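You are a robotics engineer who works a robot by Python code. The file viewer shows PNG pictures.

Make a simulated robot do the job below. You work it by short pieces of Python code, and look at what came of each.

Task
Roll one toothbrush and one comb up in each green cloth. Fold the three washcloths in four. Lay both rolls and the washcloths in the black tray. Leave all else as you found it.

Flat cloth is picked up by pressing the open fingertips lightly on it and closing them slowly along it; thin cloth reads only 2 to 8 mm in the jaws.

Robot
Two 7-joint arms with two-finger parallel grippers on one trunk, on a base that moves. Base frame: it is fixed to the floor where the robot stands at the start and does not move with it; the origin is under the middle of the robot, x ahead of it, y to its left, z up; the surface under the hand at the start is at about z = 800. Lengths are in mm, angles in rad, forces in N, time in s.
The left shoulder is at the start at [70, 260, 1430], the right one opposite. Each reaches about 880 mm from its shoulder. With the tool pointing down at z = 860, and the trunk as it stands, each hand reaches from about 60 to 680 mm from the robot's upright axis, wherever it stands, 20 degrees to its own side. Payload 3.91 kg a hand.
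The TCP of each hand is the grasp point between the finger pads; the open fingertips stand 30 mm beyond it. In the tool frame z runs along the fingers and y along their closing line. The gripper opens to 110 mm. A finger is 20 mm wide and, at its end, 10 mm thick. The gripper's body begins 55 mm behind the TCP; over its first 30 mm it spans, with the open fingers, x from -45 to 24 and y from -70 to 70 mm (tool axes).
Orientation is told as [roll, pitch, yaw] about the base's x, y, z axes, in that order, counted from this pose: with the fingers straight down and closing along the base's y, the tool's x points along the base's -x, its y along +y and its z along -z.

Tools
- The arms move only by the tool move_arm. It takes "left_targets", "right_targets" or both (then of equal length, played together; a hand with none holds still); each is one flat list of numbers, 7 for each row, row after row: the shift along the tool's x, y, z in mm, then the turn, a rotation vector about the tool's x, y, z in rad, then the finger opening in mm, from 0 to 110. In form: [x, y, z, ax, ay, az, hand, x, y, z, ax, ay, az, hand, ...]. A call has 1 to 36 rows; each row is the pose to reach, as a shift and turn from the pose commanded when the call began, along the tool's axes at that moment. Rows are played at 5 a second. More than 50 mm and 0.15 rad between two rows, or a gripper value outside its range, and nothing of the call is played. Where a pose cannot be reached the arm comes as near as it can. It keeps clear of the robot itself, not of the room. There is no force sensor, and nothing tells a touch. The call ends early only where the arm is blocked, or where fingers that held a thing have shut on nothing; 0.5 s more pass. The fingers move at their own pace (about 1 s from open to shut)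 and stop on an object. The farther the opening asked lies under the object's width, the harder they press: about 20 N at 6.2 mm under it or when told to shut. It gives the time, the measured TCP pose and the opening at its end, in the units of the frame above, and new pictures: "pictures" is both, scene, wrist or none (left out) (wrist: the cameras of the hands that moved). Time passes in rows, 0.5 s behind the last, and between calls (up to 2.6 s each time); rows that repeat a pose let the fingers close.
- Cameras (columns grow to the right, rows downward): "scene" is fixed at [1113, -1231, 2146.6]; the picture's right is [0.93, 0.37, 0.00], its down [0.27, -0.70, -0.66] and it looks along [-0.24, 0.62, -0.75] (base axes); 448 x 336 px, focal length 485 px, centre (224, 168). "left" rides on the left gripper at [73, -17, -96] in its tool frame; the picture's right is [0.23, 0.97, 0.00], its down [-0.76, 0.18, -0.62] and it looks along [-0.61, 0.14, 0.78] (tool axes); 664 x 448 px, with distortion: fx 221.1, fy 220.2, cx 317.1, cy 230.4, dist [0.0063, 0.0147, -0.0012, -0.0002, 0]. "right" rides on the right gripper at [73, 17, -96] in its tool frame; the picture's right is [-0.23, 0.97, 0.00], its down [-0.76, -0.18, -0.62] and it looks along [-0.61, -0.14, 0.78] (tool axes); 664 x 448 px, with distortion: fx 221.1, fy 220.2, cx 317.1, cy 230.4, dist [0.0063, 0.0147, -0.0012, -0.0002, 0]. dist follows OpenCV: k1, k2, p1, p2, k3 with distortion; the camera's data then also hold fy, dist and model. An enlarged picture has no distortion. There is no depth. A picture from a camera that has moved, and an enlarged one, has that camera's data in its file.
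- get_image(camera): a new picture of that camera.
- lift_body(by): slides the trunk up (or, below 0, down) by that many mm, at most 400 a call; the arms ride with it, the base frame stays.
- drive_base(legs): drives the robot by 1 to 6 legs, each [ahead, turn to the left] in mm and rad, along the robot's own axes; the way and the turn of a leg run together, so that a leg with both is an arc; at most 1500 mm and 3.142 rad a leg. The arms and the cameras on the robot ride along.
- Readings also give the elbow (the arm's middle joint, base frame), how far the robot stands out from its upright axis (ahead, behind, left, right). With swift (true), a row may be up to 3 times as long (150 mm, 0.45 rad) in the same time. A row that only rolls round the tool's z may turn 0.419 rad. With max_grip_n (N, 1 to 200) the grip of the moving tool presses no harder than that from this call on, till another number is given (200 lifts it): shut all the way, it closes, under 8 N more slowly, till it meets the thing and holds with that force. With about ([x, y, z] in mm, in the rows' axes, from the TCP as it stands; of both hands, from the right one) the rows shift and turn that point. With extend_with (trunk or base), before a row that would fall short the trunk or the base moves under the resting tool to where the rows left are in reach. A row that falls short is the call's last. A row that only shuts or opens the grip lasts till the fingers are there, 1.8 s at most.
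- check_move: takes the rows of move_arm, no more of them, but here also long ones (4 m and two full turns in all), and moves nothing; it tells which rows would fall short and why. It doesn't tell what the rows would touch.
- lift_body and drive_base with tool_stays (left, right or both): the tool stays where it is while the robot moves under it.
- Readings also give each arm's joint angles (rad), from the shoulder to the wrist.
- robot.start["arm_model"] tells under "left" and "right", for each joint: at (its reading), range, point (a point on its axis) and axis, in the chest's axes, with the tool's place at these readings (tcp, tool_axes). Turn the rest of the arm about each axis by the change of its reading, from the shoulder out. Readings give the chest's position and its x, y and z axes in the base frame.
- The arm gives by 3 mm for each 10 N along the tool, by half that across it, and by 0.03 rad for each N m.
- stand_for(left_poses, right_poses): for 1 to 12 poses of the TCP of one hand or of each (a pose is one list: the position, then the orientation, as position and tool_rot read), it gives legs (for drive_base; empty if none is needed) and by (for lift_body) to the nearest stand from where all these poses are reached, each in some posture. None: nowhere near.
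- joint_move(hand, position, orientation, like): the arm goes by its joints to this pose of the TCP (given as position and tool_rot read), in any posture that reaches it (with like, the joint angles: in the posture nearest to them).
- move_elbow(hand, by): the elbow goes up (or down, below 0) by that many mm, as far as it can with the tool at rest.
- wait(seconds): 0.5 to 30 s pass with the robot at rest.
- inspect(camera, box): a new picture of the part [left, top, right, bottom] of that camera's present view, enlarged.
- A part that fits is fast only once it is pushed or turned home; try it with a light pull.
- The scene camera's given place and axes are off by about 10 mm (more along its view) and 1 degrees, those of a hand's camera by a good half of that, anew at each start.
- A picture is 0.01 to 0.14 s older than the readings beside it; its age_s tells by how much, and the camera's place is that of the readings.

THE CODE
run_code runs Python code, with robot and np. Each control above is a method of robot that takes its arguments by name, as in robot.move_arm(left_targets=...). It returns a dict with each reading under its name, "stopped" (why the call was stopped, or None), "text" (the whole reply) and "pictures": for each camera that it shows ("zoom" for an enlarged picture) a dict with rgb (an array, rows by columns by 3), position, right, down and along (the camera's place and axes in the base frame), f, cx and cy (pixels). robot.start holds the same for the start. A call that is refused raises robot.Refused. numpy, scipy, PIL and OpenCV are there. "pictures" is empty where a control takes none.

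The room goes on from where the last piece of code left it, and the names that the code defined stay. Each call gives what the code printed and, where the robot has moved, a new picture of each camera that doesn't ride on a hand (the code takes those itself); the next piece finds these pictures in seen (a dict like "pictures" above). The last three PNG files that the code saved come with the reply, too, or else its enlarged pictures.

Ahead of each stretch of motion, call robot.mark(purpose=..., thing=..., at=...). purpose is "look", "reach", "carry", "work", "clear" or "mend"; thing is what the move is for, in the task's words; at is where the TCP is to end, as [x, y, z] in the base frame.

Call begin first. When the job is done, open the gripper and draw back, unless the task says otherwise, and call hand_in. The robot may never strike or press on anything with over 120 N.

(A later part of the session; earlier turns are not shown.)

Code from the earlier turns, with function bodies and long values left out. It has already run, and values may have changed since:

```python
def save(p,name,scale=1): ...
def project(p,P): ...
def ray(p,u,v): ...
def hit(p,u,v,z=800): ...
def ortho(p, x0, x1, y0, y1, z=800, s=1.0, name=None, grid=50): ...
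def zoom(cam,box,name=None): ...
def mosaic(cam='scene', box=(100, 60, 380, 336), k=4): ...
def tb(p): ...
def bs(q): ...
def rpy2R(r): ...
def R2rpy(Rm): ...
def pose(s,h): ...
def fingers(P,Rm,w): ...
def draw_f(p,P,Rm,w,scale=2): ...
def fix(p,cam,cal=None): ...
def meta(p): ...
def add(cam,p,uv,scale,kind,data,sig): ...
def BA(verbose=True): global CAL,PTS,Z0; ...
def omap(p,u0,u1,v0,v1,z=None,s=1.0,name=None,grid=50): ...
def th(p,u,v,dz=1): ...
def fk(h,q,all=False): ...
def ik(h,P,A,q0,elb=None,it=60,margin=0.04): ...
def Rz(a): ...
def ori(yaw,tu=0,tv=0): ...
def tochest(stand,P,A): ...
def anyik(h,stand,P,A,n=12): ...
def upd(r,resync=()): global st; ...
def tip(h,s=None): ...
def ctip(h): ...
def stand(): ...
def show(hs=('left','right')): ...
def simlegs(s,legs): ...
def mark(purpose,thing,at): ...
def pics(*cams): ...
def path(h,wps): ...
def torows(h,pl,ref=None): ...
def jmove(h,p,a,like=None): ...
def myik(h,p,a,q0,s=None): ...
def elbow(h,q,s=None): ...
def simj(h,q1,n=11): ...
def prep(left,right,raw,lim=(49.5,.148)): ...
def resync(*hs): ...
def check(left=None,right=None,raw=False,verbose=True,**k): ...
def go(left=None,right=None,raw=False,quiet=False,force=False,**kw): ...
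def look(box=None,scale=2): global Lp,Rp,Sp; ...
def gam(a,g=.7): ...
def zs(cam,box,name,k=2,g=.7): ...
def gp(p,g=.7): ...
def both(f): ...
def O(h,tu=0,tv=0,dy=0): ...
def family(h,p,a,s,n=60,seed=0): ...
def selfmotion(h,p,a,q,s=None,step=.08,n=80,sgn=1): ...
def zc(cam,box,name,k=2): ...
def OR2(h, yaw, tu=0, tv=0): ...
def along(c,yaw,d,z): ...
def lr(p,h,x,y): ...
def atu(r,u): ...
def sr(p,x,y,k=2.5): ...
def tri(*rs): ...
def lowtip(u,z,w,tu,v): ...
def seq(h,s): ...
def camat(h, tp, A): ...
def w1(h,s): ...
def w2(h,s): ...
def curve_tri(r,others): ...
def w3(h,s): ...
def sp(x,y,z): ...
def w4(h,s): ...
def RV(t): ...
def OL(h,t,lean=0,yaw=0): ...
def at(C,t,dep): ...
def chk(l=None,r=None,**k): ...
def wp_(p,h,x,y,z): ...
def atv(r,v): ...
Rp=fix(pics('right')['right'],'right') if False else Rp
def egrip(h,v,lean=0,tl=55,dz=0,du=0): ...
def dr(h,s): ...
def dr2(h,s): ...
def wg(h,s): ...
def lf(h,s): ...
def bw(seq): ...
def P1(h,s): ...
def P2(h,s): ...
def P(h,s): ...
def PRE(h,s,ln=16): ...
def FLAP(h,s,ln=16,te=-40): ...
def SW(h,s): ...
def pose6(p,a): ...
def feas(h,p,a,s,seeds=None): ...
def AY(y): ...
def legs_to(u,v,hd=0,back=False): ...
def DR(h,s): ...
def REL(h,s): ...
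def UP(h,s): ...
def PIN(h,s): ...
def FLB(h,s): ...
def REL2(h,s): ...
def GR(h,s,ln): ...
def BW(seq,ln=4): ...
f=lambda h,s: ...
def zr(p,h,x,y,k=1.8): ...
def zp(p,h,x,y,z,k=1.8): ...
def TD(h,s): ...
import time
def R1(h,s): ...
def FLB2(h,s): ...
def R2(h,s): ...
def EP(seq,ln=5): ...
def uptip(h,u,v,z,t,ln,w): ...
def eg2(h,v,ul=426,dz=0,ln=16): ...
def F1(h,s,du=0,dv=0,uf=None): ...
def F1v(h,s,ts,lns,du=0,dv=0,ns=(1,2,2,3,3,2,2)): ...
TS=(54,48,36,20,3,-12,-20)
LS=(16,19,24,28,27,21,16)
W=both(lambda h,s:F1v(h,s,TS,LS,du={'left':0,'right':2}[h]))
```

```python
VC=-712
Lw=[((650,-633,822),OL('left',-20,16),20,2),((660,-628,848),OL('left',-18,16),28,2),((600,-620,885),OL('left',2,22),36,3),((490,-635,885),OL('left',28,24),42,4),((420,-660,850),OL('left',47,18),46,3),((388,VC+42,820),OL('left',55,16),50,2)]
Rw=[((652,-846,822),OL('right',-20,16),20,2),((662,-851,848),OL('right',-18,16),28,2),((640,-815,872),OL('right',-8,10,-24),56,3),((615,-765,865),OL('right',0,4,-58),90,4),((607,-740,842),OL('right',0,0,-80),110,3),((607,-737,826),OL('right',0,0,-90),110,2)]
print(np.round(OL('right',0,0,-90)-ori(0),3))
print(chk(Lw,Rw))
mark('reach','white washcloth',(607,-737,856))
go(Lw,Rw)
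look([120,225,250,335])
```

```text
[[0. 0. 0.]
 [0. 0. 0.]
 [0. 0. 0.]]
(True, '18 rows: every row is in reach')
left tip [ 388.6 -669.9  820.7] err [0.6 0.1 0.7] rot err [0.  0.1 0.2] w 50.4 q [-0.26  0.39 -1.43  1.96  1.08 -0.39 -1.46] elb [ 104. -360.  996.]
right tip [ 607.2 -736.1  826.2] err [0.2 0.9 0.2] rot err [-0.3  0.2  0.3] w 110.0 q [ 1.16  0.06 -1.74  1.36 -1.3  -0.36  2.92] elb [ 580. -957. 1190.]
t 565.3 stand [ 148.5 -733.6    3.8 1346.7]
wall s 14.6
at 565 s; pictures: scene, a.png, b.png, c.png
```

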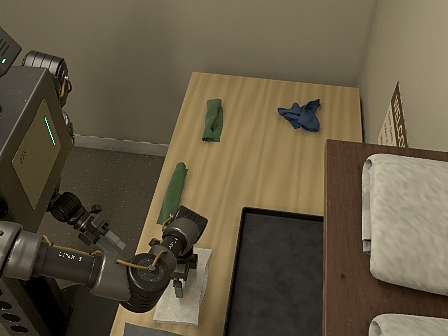

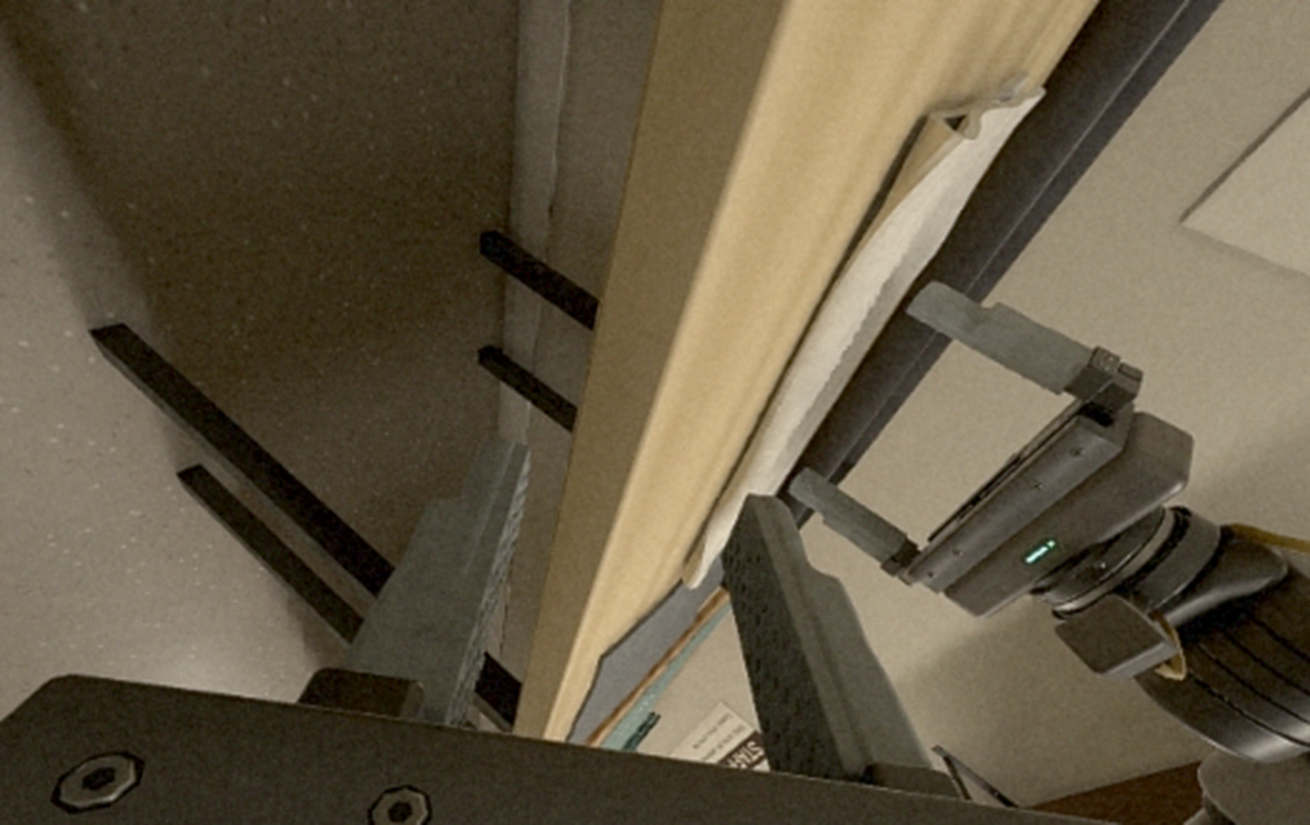

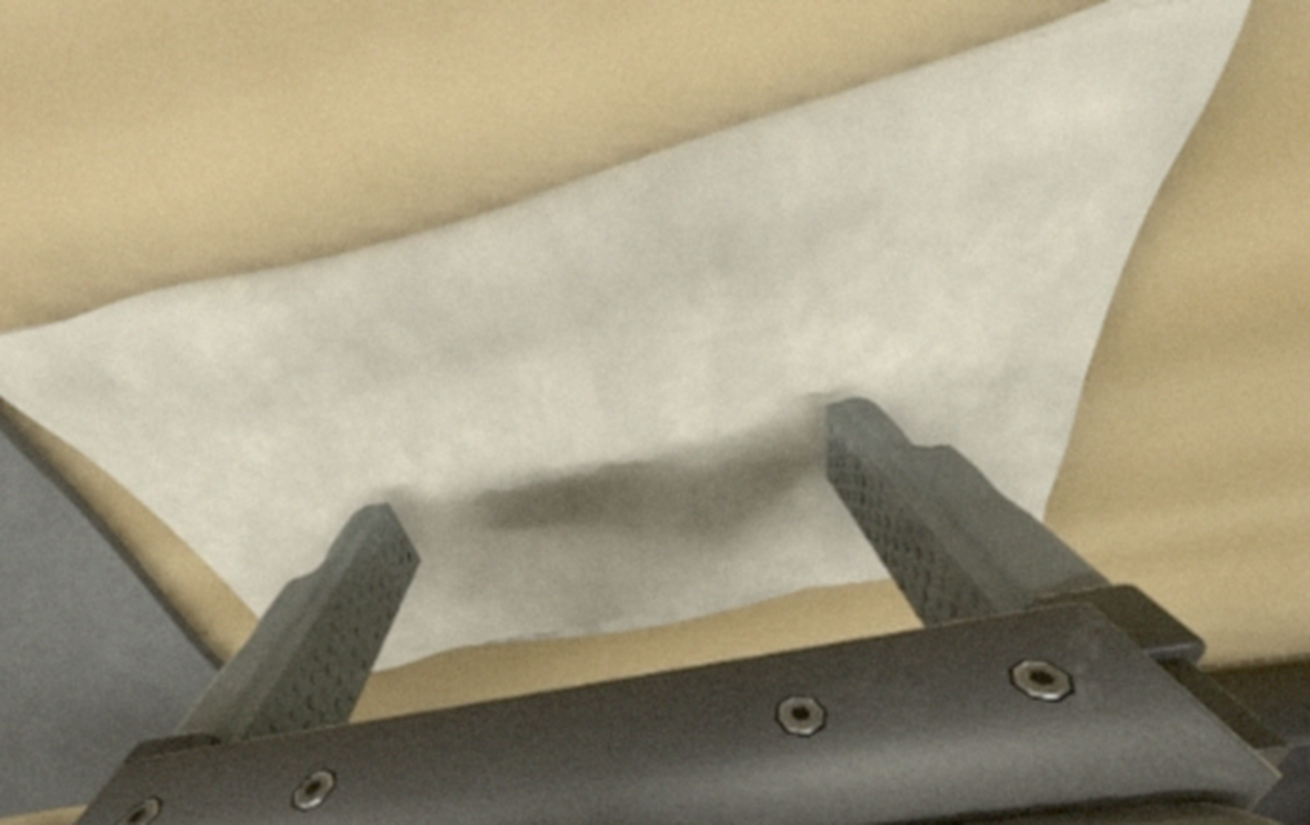

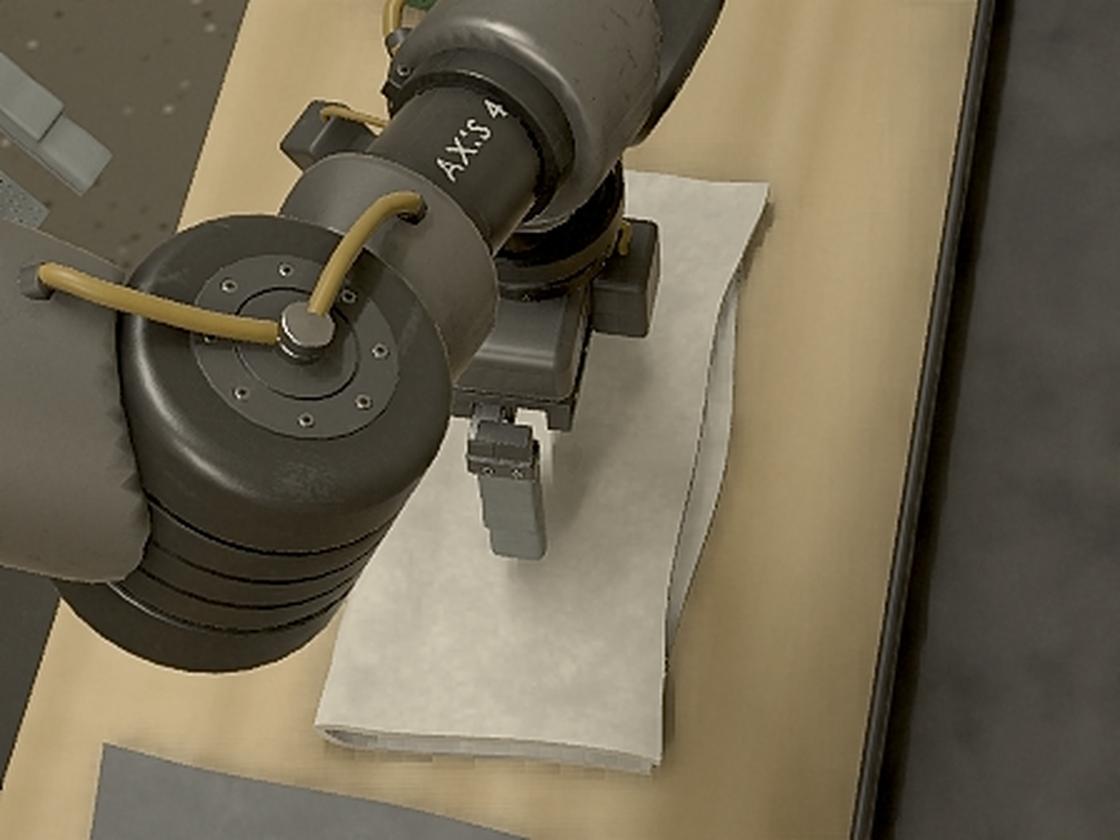

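```python
print([sp(*p,z) for p,z in [((769,184),808.5),((662,758),808.5),((652,768),804),((316,727),808),((700,450),808.5),((728,450),804),((480,735),808.5),((480,752),804)]])
mark('work','white washcloth',(575,-716,835))
A=lambda y:OL('right',0,0,y-90)
go(None,[((607,-737,812),A(0),110,1),((607,-737,804.5),A(0),110,2),((603,-732,804.5),A(6),110,2),((575,-716,804.5),A(42),110,6)])
look([120,225,250,335])
```

```text
[array([ 675.9, -609.4,  808.5]), array([ 676. , -865.5,  808.5]), array([ 672.5, -868. ,  804. ]), array([ 543.9, -872.4,  808. ]), array([ 668.3, -736.5,  808.5]), array([ 678.9, -732.5,  804. ]), array([ 606.2, -866.7,  808.5]), array([ 606.9, -871.3,  804. ])]
right tip [ 575.7 -714.5  806.6] err [0.7 1.5 2.1] rot err [ 0.1 -0.1 -0.5] w 110.0 q [ 1.18 -0.01 -1.91  1.39 -1.18 -0.32  2.32] elb [ 578. -931. 1194.]
t 567.9 stand [ 148.  -733.5    3.8 1345.8]
wall s 9.7
at 568 s; pictures: scene, a.png, b.png, c.png
```

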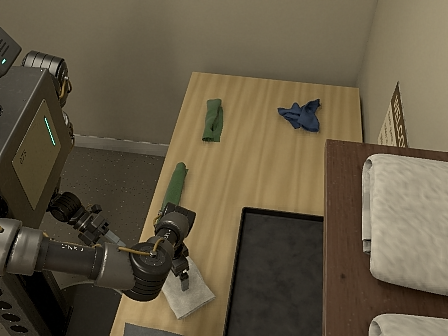

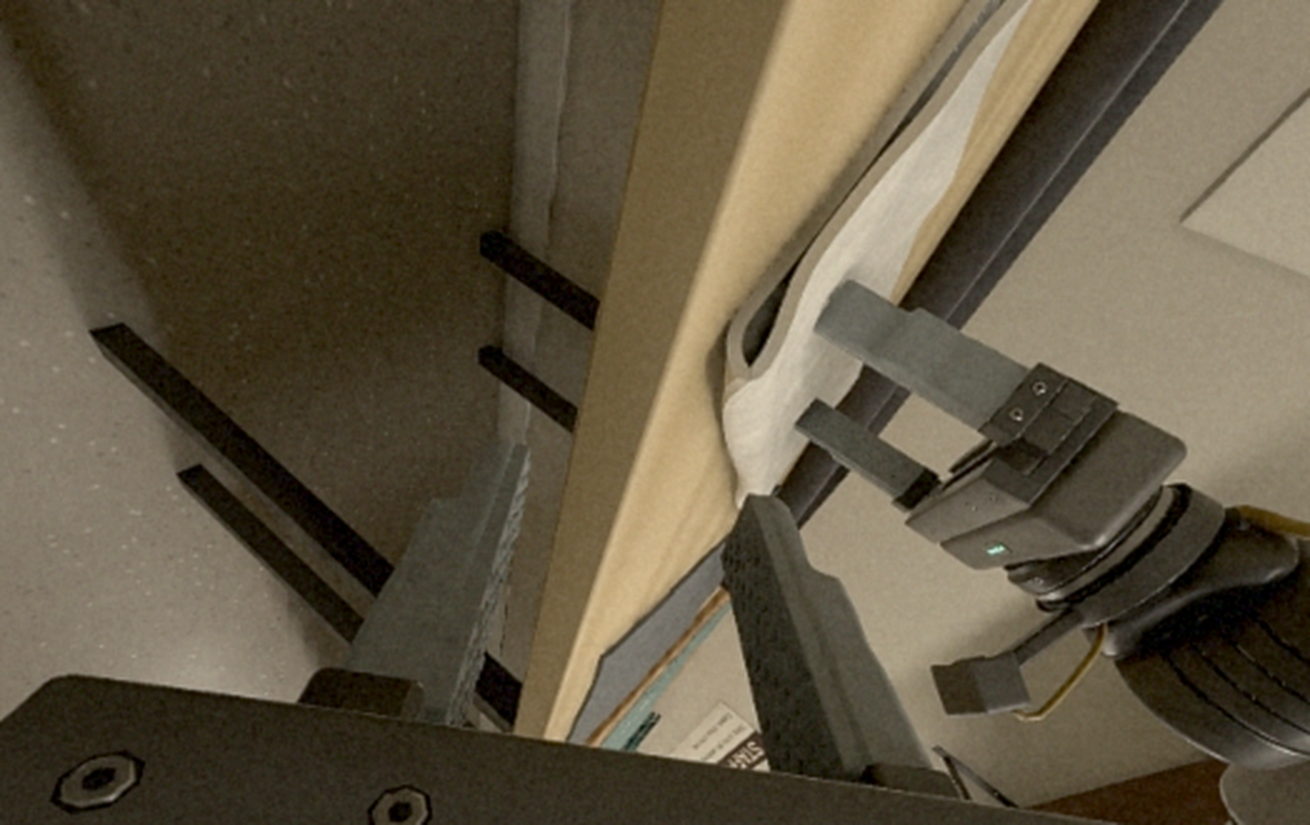

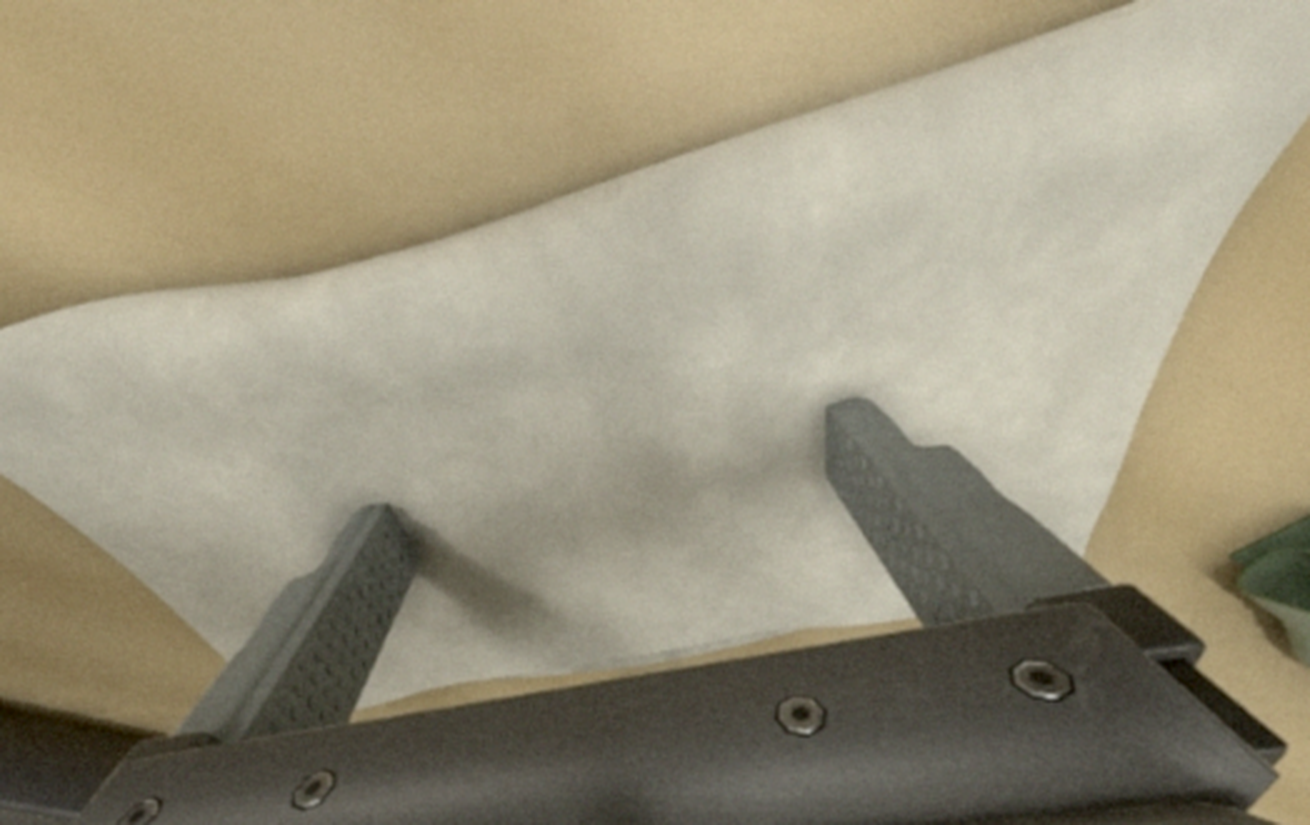

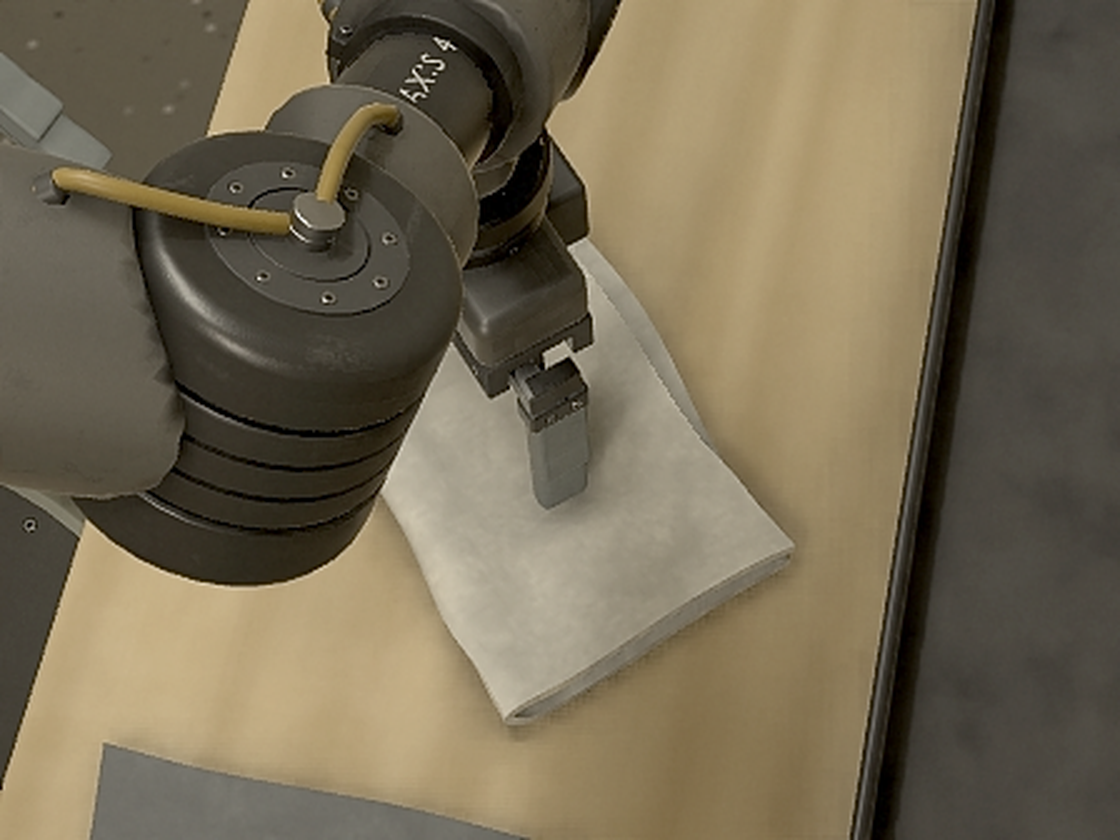

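```python
mark('work','white washcloth',(540,-712,835))
go(None,[((560,-712,804.5),A(74),110,5),((548,-712,804.5),A(92),110,3),((540,-712,804.5),A(93),110,2)])
look([110,215,240,325])
```

```text
right tip [ 541.7 -710.3  806.8] err [1.7 1.7 2.3] rot err [ 0.1  0.  -0.2] w 109.7 q [ 1.25 -0.07 -2.07  1.52 -1.07 -0.29  1.61] elb [ 584. -912. 1216.]
t 570.2 stand [ 148.3 -733.5    3.8 1346.7]
wall s 8.2
at 570 s; pictures: scene, a.png, b.png, c.png
```

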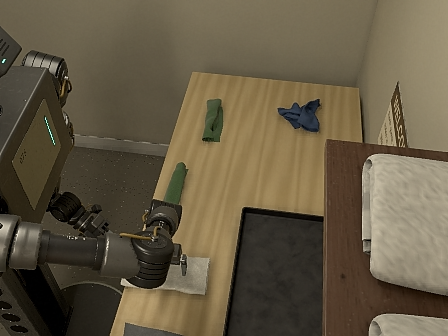

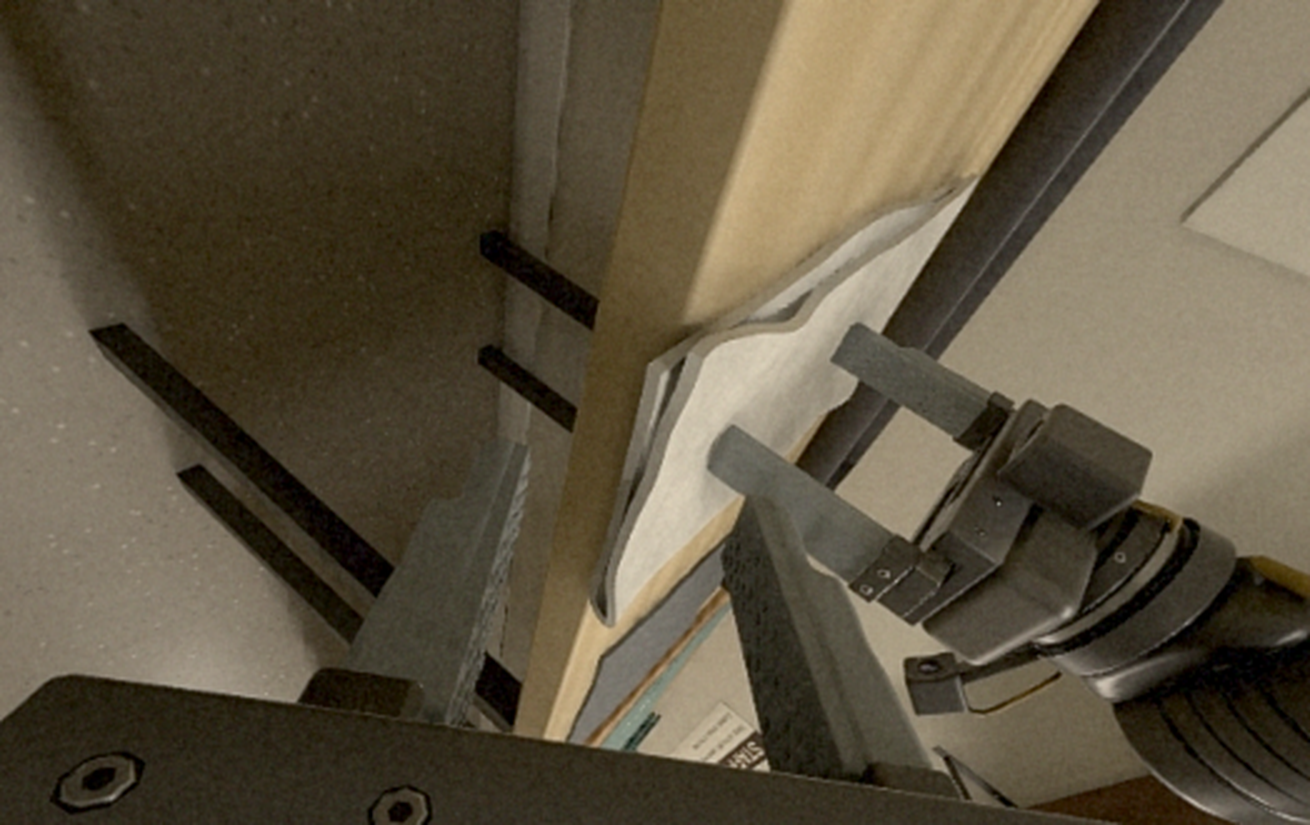

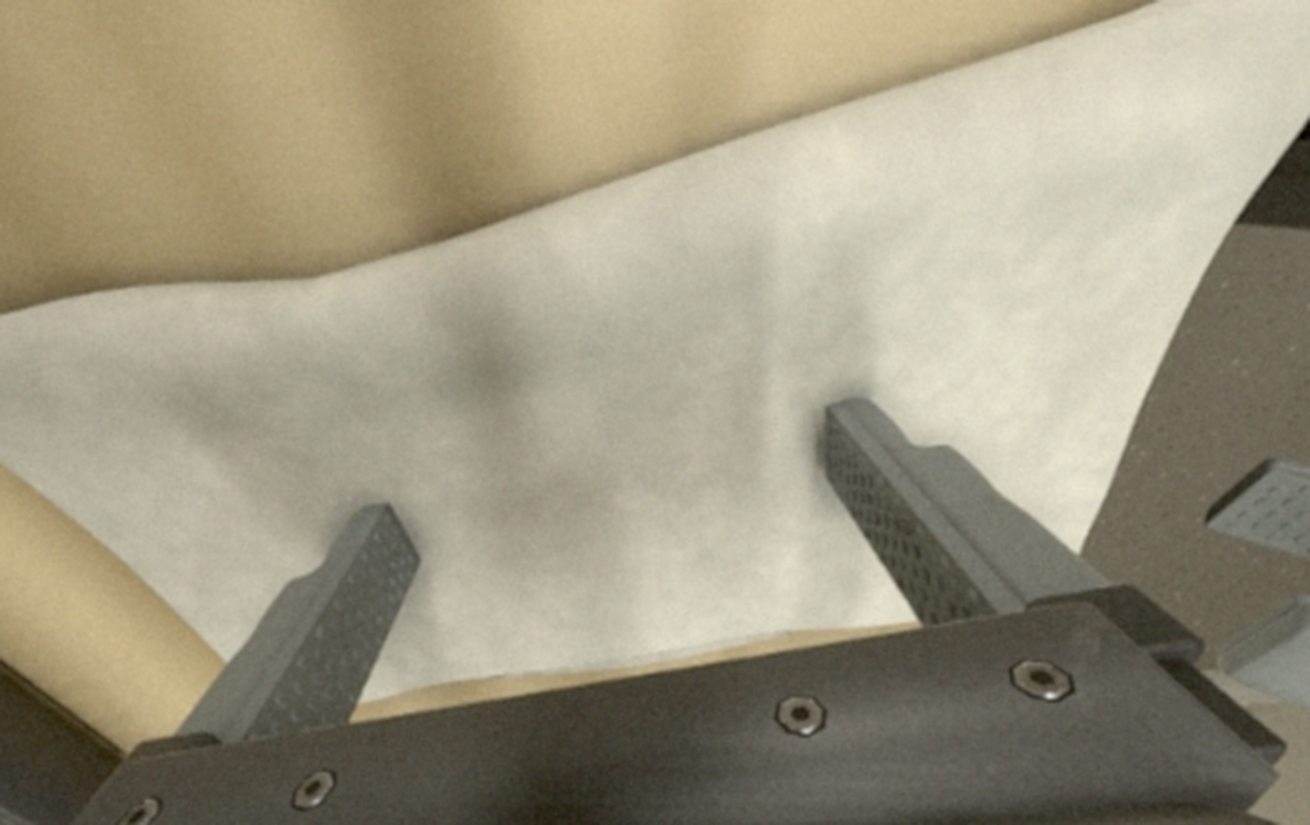

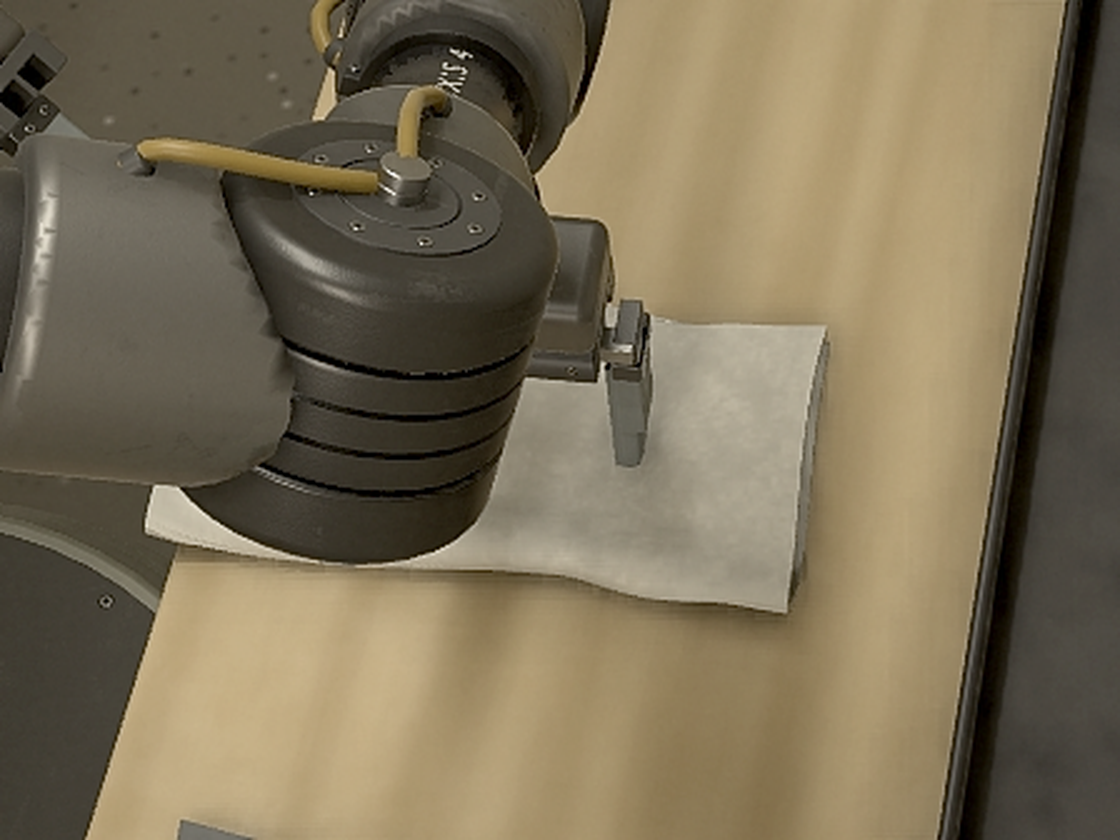

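```python
print('far top L',sp(826,326,809),'far bottom L',sp(829,343,804),'far top R',sp(788,608,810),'far mid top',sp(803,480,809),'bottom',sp(812,490,804))
print('near R',tri(sr(Sp,146,530),lr(Lp,'left',608,625)))
print('near L top',[wp_(Lp,'left',699,358,z) for z in (807,809,811)],'bottom',[wp_(Lp,'left',659,367,z) for z in (799,801,803)])
print('near edge top (right cam)',[wp_(Rp,'right',*p,809) for p in [(1305,125),(1230,230),(1150,385),(1085,545)]])
print('spine',[sp(*p,806) for p in [(260,557),(450,572),(570,580),(700,602)]])
zs('left',[280,60,470,270],'a.png',k=1.8,g=.7)
```

```text
far top L [ 673.  -642.6  809. ] far bottom L [ 675.  -647.5  804. ] far top R [ 679.  -771.8  810. ] far mid top [ 675.4 -714.8  809. ] bottom [ 679.2 -716.   804. ]
near R (array([ 421.4, -777. ,  812.9]), [1.0, 1.0])
near L top [array([ 425.6, -649.3,  807. ]), array([ 420.8, -646.3,  809. ]), array([ 416. , -643.3,  811. ])] bottom [array([ 421.3, -655.1,  799. ]), array([ 417.3, -652.3,  801. ]), array([ 413.3, -649.6,  803. ])]
near edge top (right cam) [array([ 412.4, -755.8,  809. ]), array([ 415.8, -742.2,  809. ]), array([ 417.4, -713.6,  809. ]), array([ 416.5, -669.4,  809. ])]
spine [array([ 466.7, -778.9,  806. ]), array([ 543. , -774.2,  806. ]), array([ 590.9, -770.6,  806. ]), array([ 643.7, -772.3,  806. ])]
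at 570 s; pictures: a.png
```

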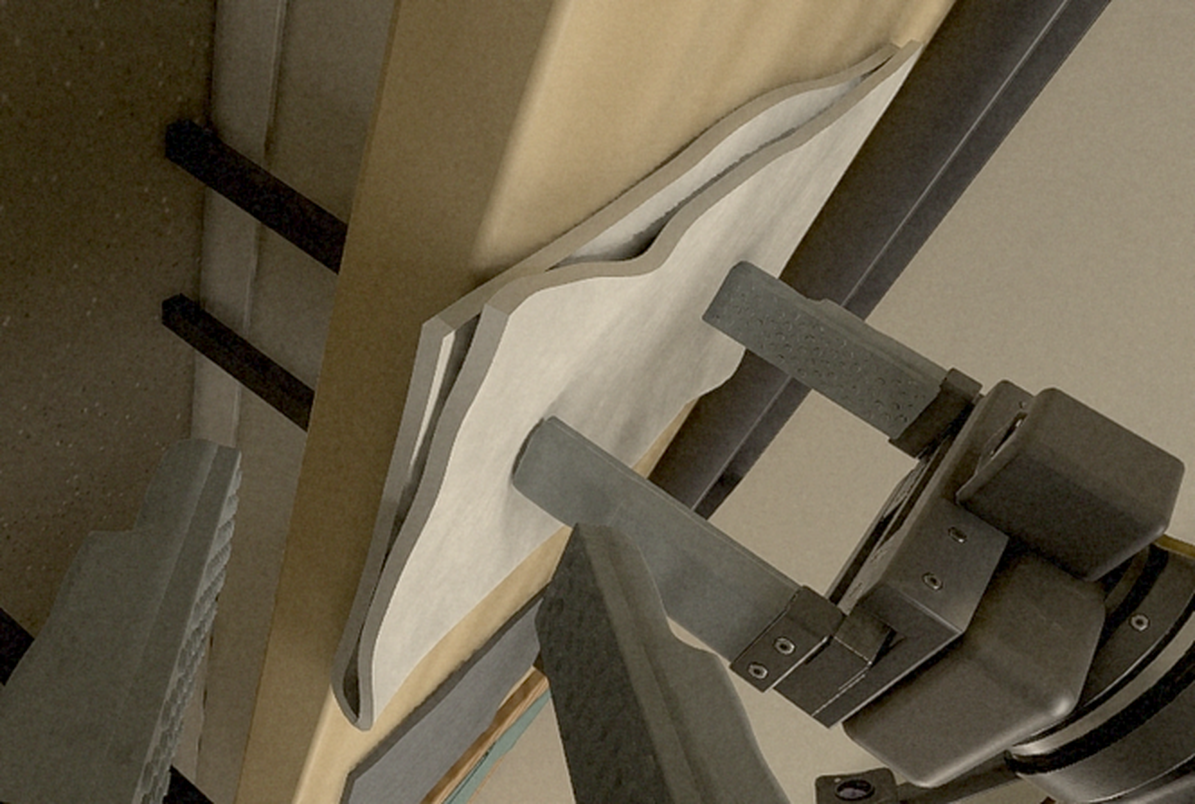

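```python
VG={'left':-668,'right':-754}
Rw=[((531,-712,804.5),A(93),110,2),((531,-712,822),A(93),108,2),((490,-735,862),OL('right',15,14),80,4),((420,-752,858),OL('right',44,20),56,4),((388,VG['right'],820),OL('right',55,16),50,3)]
Lw=[((388,-670,820),OL('left',55,16),50,n) for n in (2,2,4,4)]+[((388,VG['left'],820),OL('left',55,16),50,3)]
def eg3(h,v,ul=426,dz=0,ln=16,wf=0):
    f=lambda u,z,w,t:(lowtip(u,z+dz,w,t,v),OL(h,t,ln),w)
    return [f(ul-24,783,46,55)+(2,),f(ul-1,785,42,55)+(2,),f(ul,792,28,55)+(1,),f(ul,798,16,55)+(1,),f(ul,804.5,wf,55)+(2,),f(ul,805,wf,55)+(1,)]
print(chk(Lw,Rw))
print(chk(Lw+eg3('left',VG['left']),Rw+eg3('right',VG['right'])))
def F2(h,s,pts): return [((u,VG[h],z),OL(h,t,ln),0,n) for u,z,t,ln,n in pts]
inplace=[(428,814,54,16,1),(445,838,48,19,2),(480,874,36,24,2),(530,897,20,28,3),(585,888,3,27,3),(625,858,-12,21,2),(643,830,-20,16,2)]
drawback=[(424,816,53,16,1),(408,860,42,19,2),(395,915,28,24,3),(402,940,18,27,2),(440,912,8,26,2),(490,870,-8,22,2),(518,830,-22,16,2)]
for nm,p in (('inplace',inplace),('drawback',drawback)):
    print(nm,chk(Lw+eg3('left',VG['left'])+F2('left',1,p),Rw+eg3('right',VG['right'])+F2('right',-1,p)))
```

```text
(False, '15 rows: right hand would fall short: row 10, 11, 12, 13, 14, 15 (row 10: joint 2, 3, 5 at its end (1 is at the shoulder); short by 6.0 mm and 0.035 rad; another posture of the arm reaches the last pose; with extend_with the robot looks for a place from which the rows are in reach)')
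(False, '24 rows: right hand would fall short: row 10, 11, 12, 13, 14, 15, 16, 17, 18, 19, 20, 21, 22, 23, 24 (row 10: joint 2, 3, 5 at its end (1 is at the shoulder); short by 6.0 mm and 0.035 rad; another posture of the arm reaches the last pose; with extend_with the robot looks for a place from which the rows are in reach)')
inplace (False, '39 rows: right hand would fall short: row 9, 10, 11, 12, 13, 14, 15, 16, 17, 18, 19, 20, 21, 22, 23, 24, 25, 26, 27, 28 (row 9: joint 2, 3, 5 at its end (1 is at the shoulder); short by 6.0 mm and 0.035 rad; another posture of the arm reaches the last pose; with extend_with the robot looks for a place from which the rows are in reach)')
drawback (False, "39 rows: left hand would fall short: row 30, 33, 34, 35, 36 (row 30: the arm would meet the robot's body; short by 12.0 mm and 0.087 rad; another posture of the arm reaches the last pose; with extend_with the robot looks for a place from which the rows are in reach)\nright hand would fall short: row 9, 10, 11, 12, 13, 14, 15, 16, 17, 18, 19, 20, 21, 22, 23, 24, 25, 26, 27, 28, 29, 30 (row 9: joint 2, 3, 5 at its end (1 is at the shoulder); short by 6.0 mm and 0.035 rad; another posture of the arm reaches the last pose; with extend_with the robot looks for a place from which the rows are in reach)")
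at 570 s; pictures: scene
```

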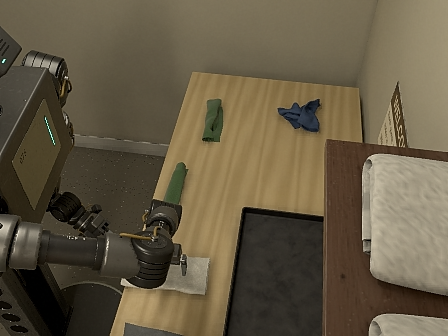

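```python
import itertools
def Rback(t1,l1,t2,l2,l3,y1=0,z=858):
    return [((531,-712,804.5),A(93),110,2),((531,-714,822),A(93),108,2),((490,-740,z),OL('right',t1,l1,y1),80,4),((420,-758,z),OL('right',t2,l2,y1/2),56,4),((388,VG['right'],820),OL('right',55,l3),50,3)]
t0=time.time()
for t1,l1,t2,l2,l3 in [(5,20,30,28,16),(5,28,30,32,16),(0,10,20,16,16),(20,24,46,28,16),(25,10,50,14,16),(10,28,35,34,22),(30,28,50,26,22),(5,15,25,22,22)]:
    for y1 in (0,-20,20):
        ok,t=chk(None,Rback(t1,l1,t2,l2,l3,y1)); print((t1,l1,t2,l2,l3,y1),ok,'' if ok else t[:150])
print(time.time()-t0)
```

```text
(5, 20, 30, 28, 16, 0) False 16 rows: right hand would fall short: row 11, 12, 13, 14 (row 11: the arm can't take that pose from this posture; short by 7.0 mm and 0.035 rad; anoth
(5, 20, 30, 28, 16, -20) False 19 rows: right hand would fall short: row 14, 15, 16, 17, 18, 19 (row 14: joint 5 at its end (1 is at the shoulder); short by 16.0 mm and 0.105 rad; a
(5, 20, 30, 28, 16, 20) True 
(5, 28, 30, 32, 16, 0) True 
(5, 28, 30, 32, 16, -20) True 
(5, 28, 30, 32, 16, 20) True 
(0, 10, 20, 16, 16, 0) False 17 rows: right hand would fall short: row 13, 14, 15, 16, 17 (row 13: joint 2, 3, 5 at its end (1 is at the shoulder); short by 11.0 mm and 0.087 rad;
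(0, 10, 20, 16, 16, -20) False 18 rows: right hand would fall short: row 13, 14, 15, 16, 17, 18 (row 13: joint 5, 7 at its end (1 is at the shoulder); short by 7.0 mm and 0.052 rad;
(0, 10, 20, 16, 16, 20) False 17 rows: right hand would fall short: row 13, 14, 15, 16, 17 (row 13: joint 3, 5 at its end (1 is at the shoulder); short by 6.0 mm and 0.052 rad; ano
(20, 24, 46, 28, 16, 0) True 
(20, 24, 46, 28, 16, -20) False 17 rows: right hand would fall short: row 11, 12, 13, 14, 15, 16, 17 (row 11: joint 5, 7 at its end (1 is at the shoulder); short by 9.0 mm and 0.052 
(20, 24, 46, 28, 16, 20) True 
(25, 10, 50, 14, 16, 0) False 16 rows: right hand would fall short: row 10, 11, 12, 13, 14, 15, 16 (row 10: joint 2, 5 at its end (1 is at the shoulder); short by 6.0 mm and 0.035 
(25, 10, 50, 14, 16, -20) False 17 rows: right hand would fall short: row 11, 12, 13, 14, 15, 16, 17 (row 11: joint 2, 5, 7 at its end (1 is at the shoulder); short by 16.0 mm and 0.
(25, 10, 50, 14, 16, 20) False 17 rows: right hand would fall short: row 16, 17 (row 16: joint 3, 6 at its end (1 is at the shoulder); short by 19.0 mm and 0.07 rad; another posture
(10, 28, 35, 34, 22, 0) True 
(10, 28, 35, 34, 22, -20) True 
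(10, 28, 35, 34, 22, 20) True 
(30, 28, 50, 26, 22, 0) True 
(30, 28, 50, 26, 22, -20) False 18 rows: right hand would fall short: row 11, 12, 13, 14, 15, 16, 17, 18 (row 11: joint 5, 7 at its end (1 is at the shoulder); short by 10.0 mm and 0
(30, 28, 50, 26, 22, 20) True 
(5, 15, 25, 22, 22, 0) False 17 rows: right hand would fall short: row 12, 13, 14, 15, 16, 17 (row 12: the arm can't take that pose from this posture; short by 11.0 mm and 0.07 ra
(5, 15, 25, 22, 22, -20) False 18 rows: right hand would fall short: row 12, 13, 14, 15, 16, 17, 18 (row 12: joint 5, 7 at its end (1 is at the shoulder); short by 3.0 mm and 0.017 
(5, 15, 25, 22, 22, 20) False 17 rows: right hand would fall short: row 12, 13, 14, 15 (row 12: the arm can't take that pose from this posture; short by 5.0 mm and 0.035 rad; anoth
8.501827716827393
at 570 s; pictures: scene
```

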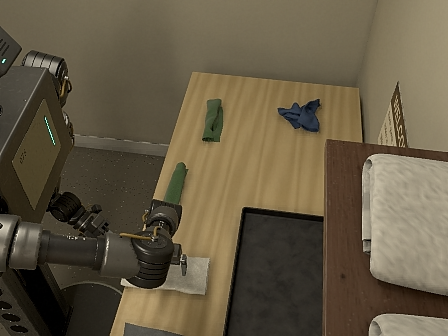

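```python
for ln in (24,28):
    Rw=Rback(10,28,35,32,ln,10)
    Lw=[((388,-670,820),OL('left',55,16),50,n) for n in (2,2,4,4)]+[((388,VG['left'],820),OL('left',55,ln),50,3)]
    for nm,p in (('inplace',inplace),('drawback',drawback)):
        p=[(u,z,t,ln,n) for u,z,t,_,n in p]
        ok,t=chk(Lw+eg3('left',VG['left'],ln=ln)[-2:]+F2('left',1,p),Rw+eg3('right',VG['right'],ln=ln)[-2:]+F2('right',-1,p))
        print(ln,nm,ok,[l[:170] for l in t.split('\n')])
```

```text
24 inplace False ["36 rows: right hand would fall short: row 28 (row 28: the arm can't take that pose from this posture; short by 20.0 mm and 0.087 rad; another posture of the arm reaches t"]
24 drawback False ["35 rows: left hand would fall short: row 29, 32, 33, 34, 35 (row 29: the arm would meet the robot's body; short by 12.0 mm and 0.087 rad; another posture of the arm reach", "right hand would fall short: row 27, 28, 29, 30, 31, 32, 33, 34, 35 (row 27: the arm would meet the robot's body; short by 9.0 mm and 0.035 rad; another posture of the ar"]
28 inplace True ['36 rows: every row is in reach']
28 drawback False ['35 rows: left hand would fall short: row 28 (row 28: joint 4 at its end (1 is at the shoulder); short by 5.0 mm and 0.017 rad; another posture of the arm reaches the last', "right hand would fall short: row 27, 29, 33, 34, 35 (row 27: the arm would meet the robot's body; short by 3.0 mm and 0.017 rad; another posture of the arm reaches the la"]
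at 570 s; pictures: scene
```

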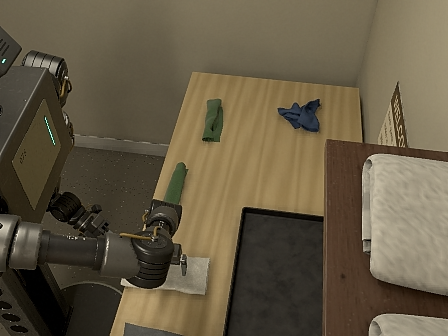

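```python
ln=28
Rw=Rback(10,28,35,32,ln,10)
Lw=[((388,-670,820),OL('left',55,16),50,n) for n in (2,2,4,4)]+[((388,VG['left'],820),OL('left',55,ln),50,3)]
Lw=[((388,-670,820),OL('left',55,16+k),50,n) for n,k in ((2,1),(2,3),(4,7),(4,11))]+[((388,VG['left'],820),OL('left',55,ln),50,3)]
mark('reach','white washcloth',(366,-712,835))
go(Lw,Rw)
look([110,215,240,325])
```

```text
left tip [ 388.2 -668.3  820.5] err [ 0.2 -0.3  0.5] rot err [ 0.4 -0.2  0.2] w 50.4 q [-0.16  0.55 -1.48  1.98  0.84 -0.35 -1.22] elb [ 139. -301. 1011.]
right tip [ 387.9 -753.5  820.2] err [-0.1  0.5  0.2] rot err [0.  0.1 0. ] w 51.7 q [-0.02  0.43 -1.79  1.92  1.25 -0.4  -1.21] elb [  232. -1119.   989.]
t 574.1 stand [ 148.2 -733.4    3.8 1345.6]
wall s 7.8
at 574 s; pictures: scene, a.png, b.png, c.png
```

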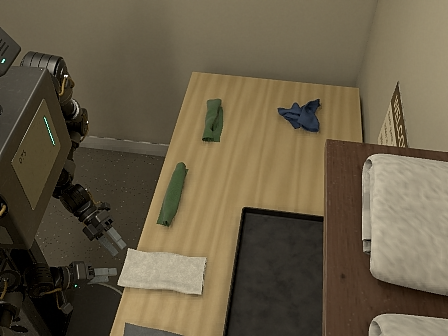

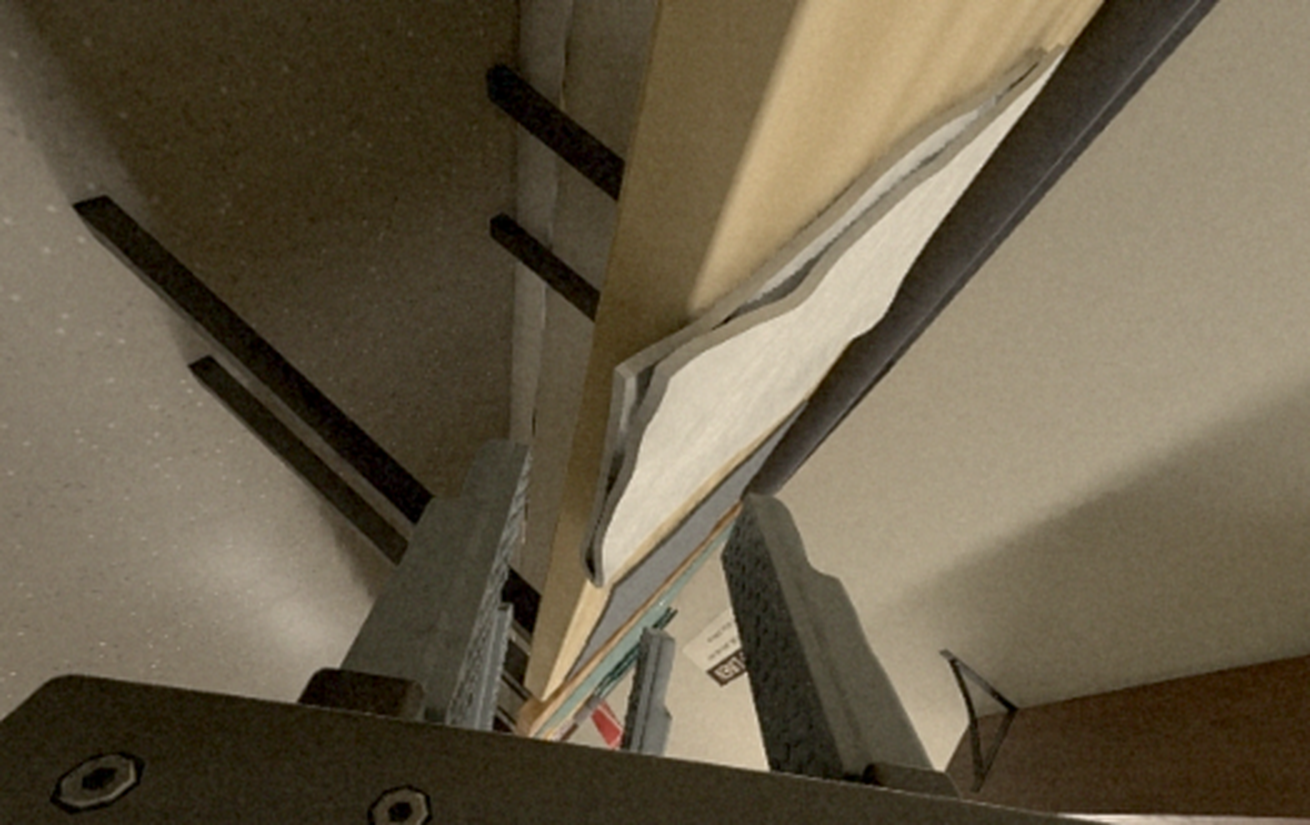

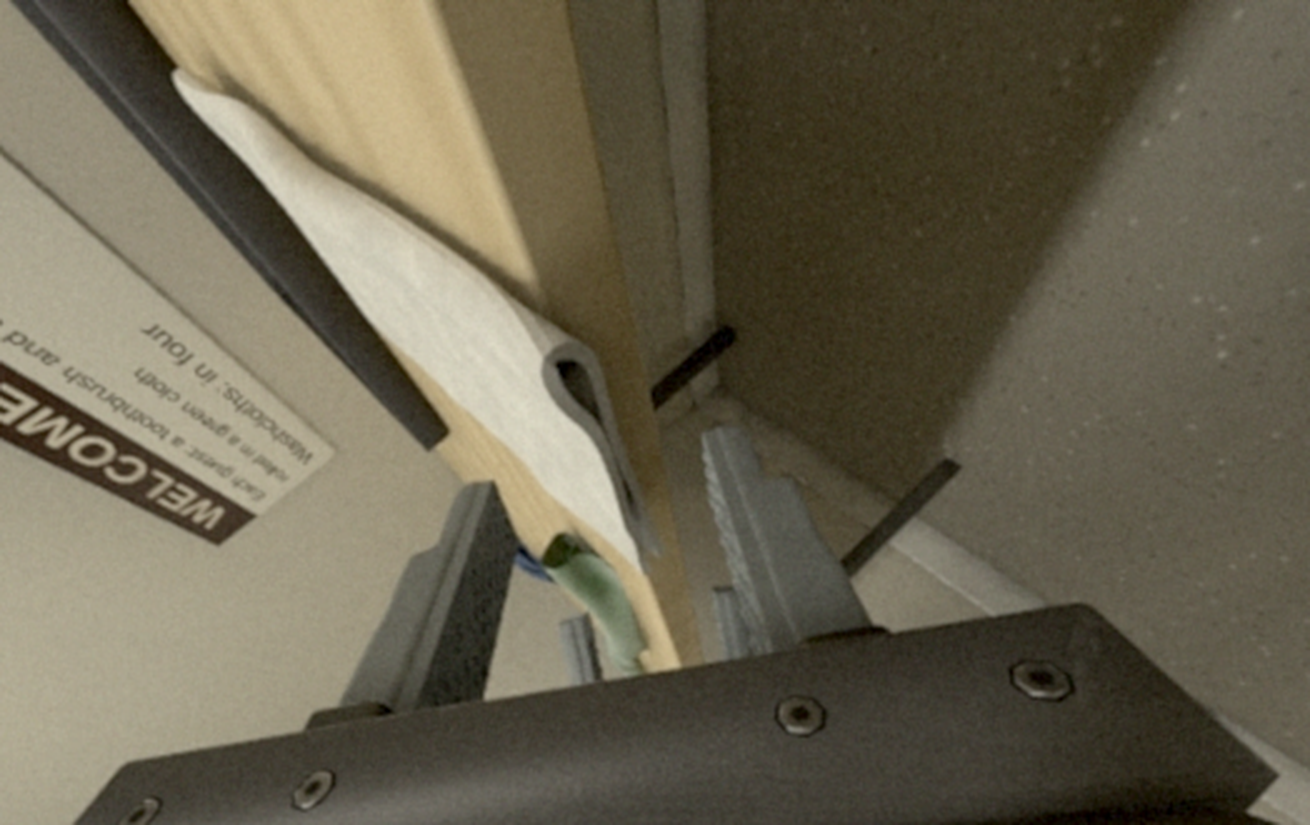

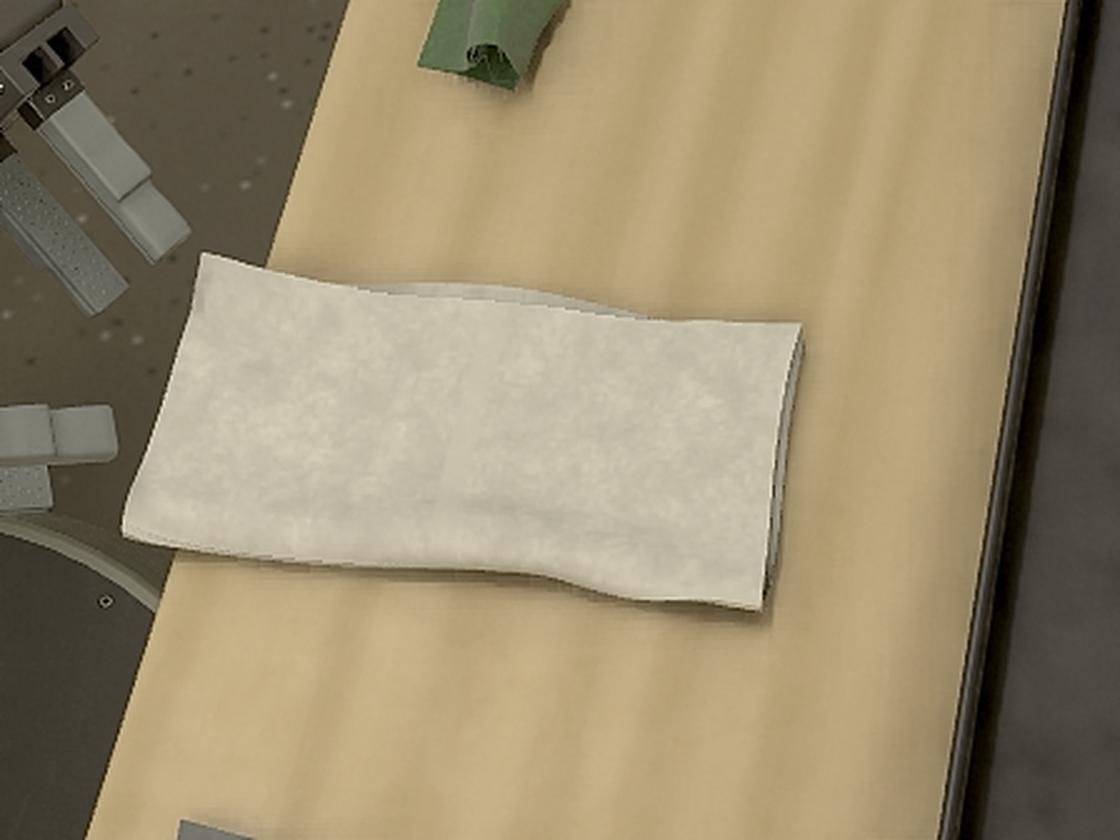

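```python
print('near L top',tri(sr(Sp,203,253),lr(Lp,'left',673,373)),'bottom',tri(lr(Rp,'right',660,556),lr(Lp,'left',625,378)))
print('near R',tri(sr(Sp,123,528),lr(Rp,'right',548,352)))
print('edge',[sp(*p,809) for p in [(195,295),(175,370),(145,460)]])
print('far',[sp(*p,z) for p,z in [((801,324),809),((804,343),804),((778,460),809),((762,607),810)]])
mark('reach','white washcloth',(402,-712,820))
go(*both(lambda h,s:eg3(h,VG[h],ul=425,ln=28)),max_grip_n=14)
look([110,215,240,325])
```

```text
near L top (array([ 407.1, -645.4,  808.6]), [1.1, 1.1]) bottom (array([ 406.2, -653.5,  799.6]), [1.0, 1.0])
near R (array([ 411. , -777.5,  811. ]), [0.5, 0.5])
edge [array([ 408.8, -666.9,  809. ]), array([ 410.5, -703. ,  809. ]), array([ 410.1, -745.2,  809. ])]
far [array([ 662.5, -643.2,  809. ]), array([ 664.7, -649. ,  804. ]), array([ 663.9, -707.4,  809. ]), array([ 668.8, -772.9,  810. ])]
left tip [ 425.2 -667.7  806. ] err [0.2 0.3 1. ] rot err [ 0.  -0.1 -0. ] w 5.7 q [-0.08  0.55 -1.44  1.92  0.75 -0.38 -1.1 ] elb [ 167. -301. 1007.]
right tip [ 425.9 -752.8  806.9] err [0.9 1.2 1.9] rot err [ 0.2 -0.4 -0.1] w 5.7 q [ 0.01  0.44 -1.69  1.86  1.11 -0.42 -1.12] elb [  244. -1122.   991.]
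t 576.6 stand [ 148.3 -733.7    3.8 1345.9]
wall s 8.8
at 577 s; pictures: scene, a.png, b.png, c.png
```

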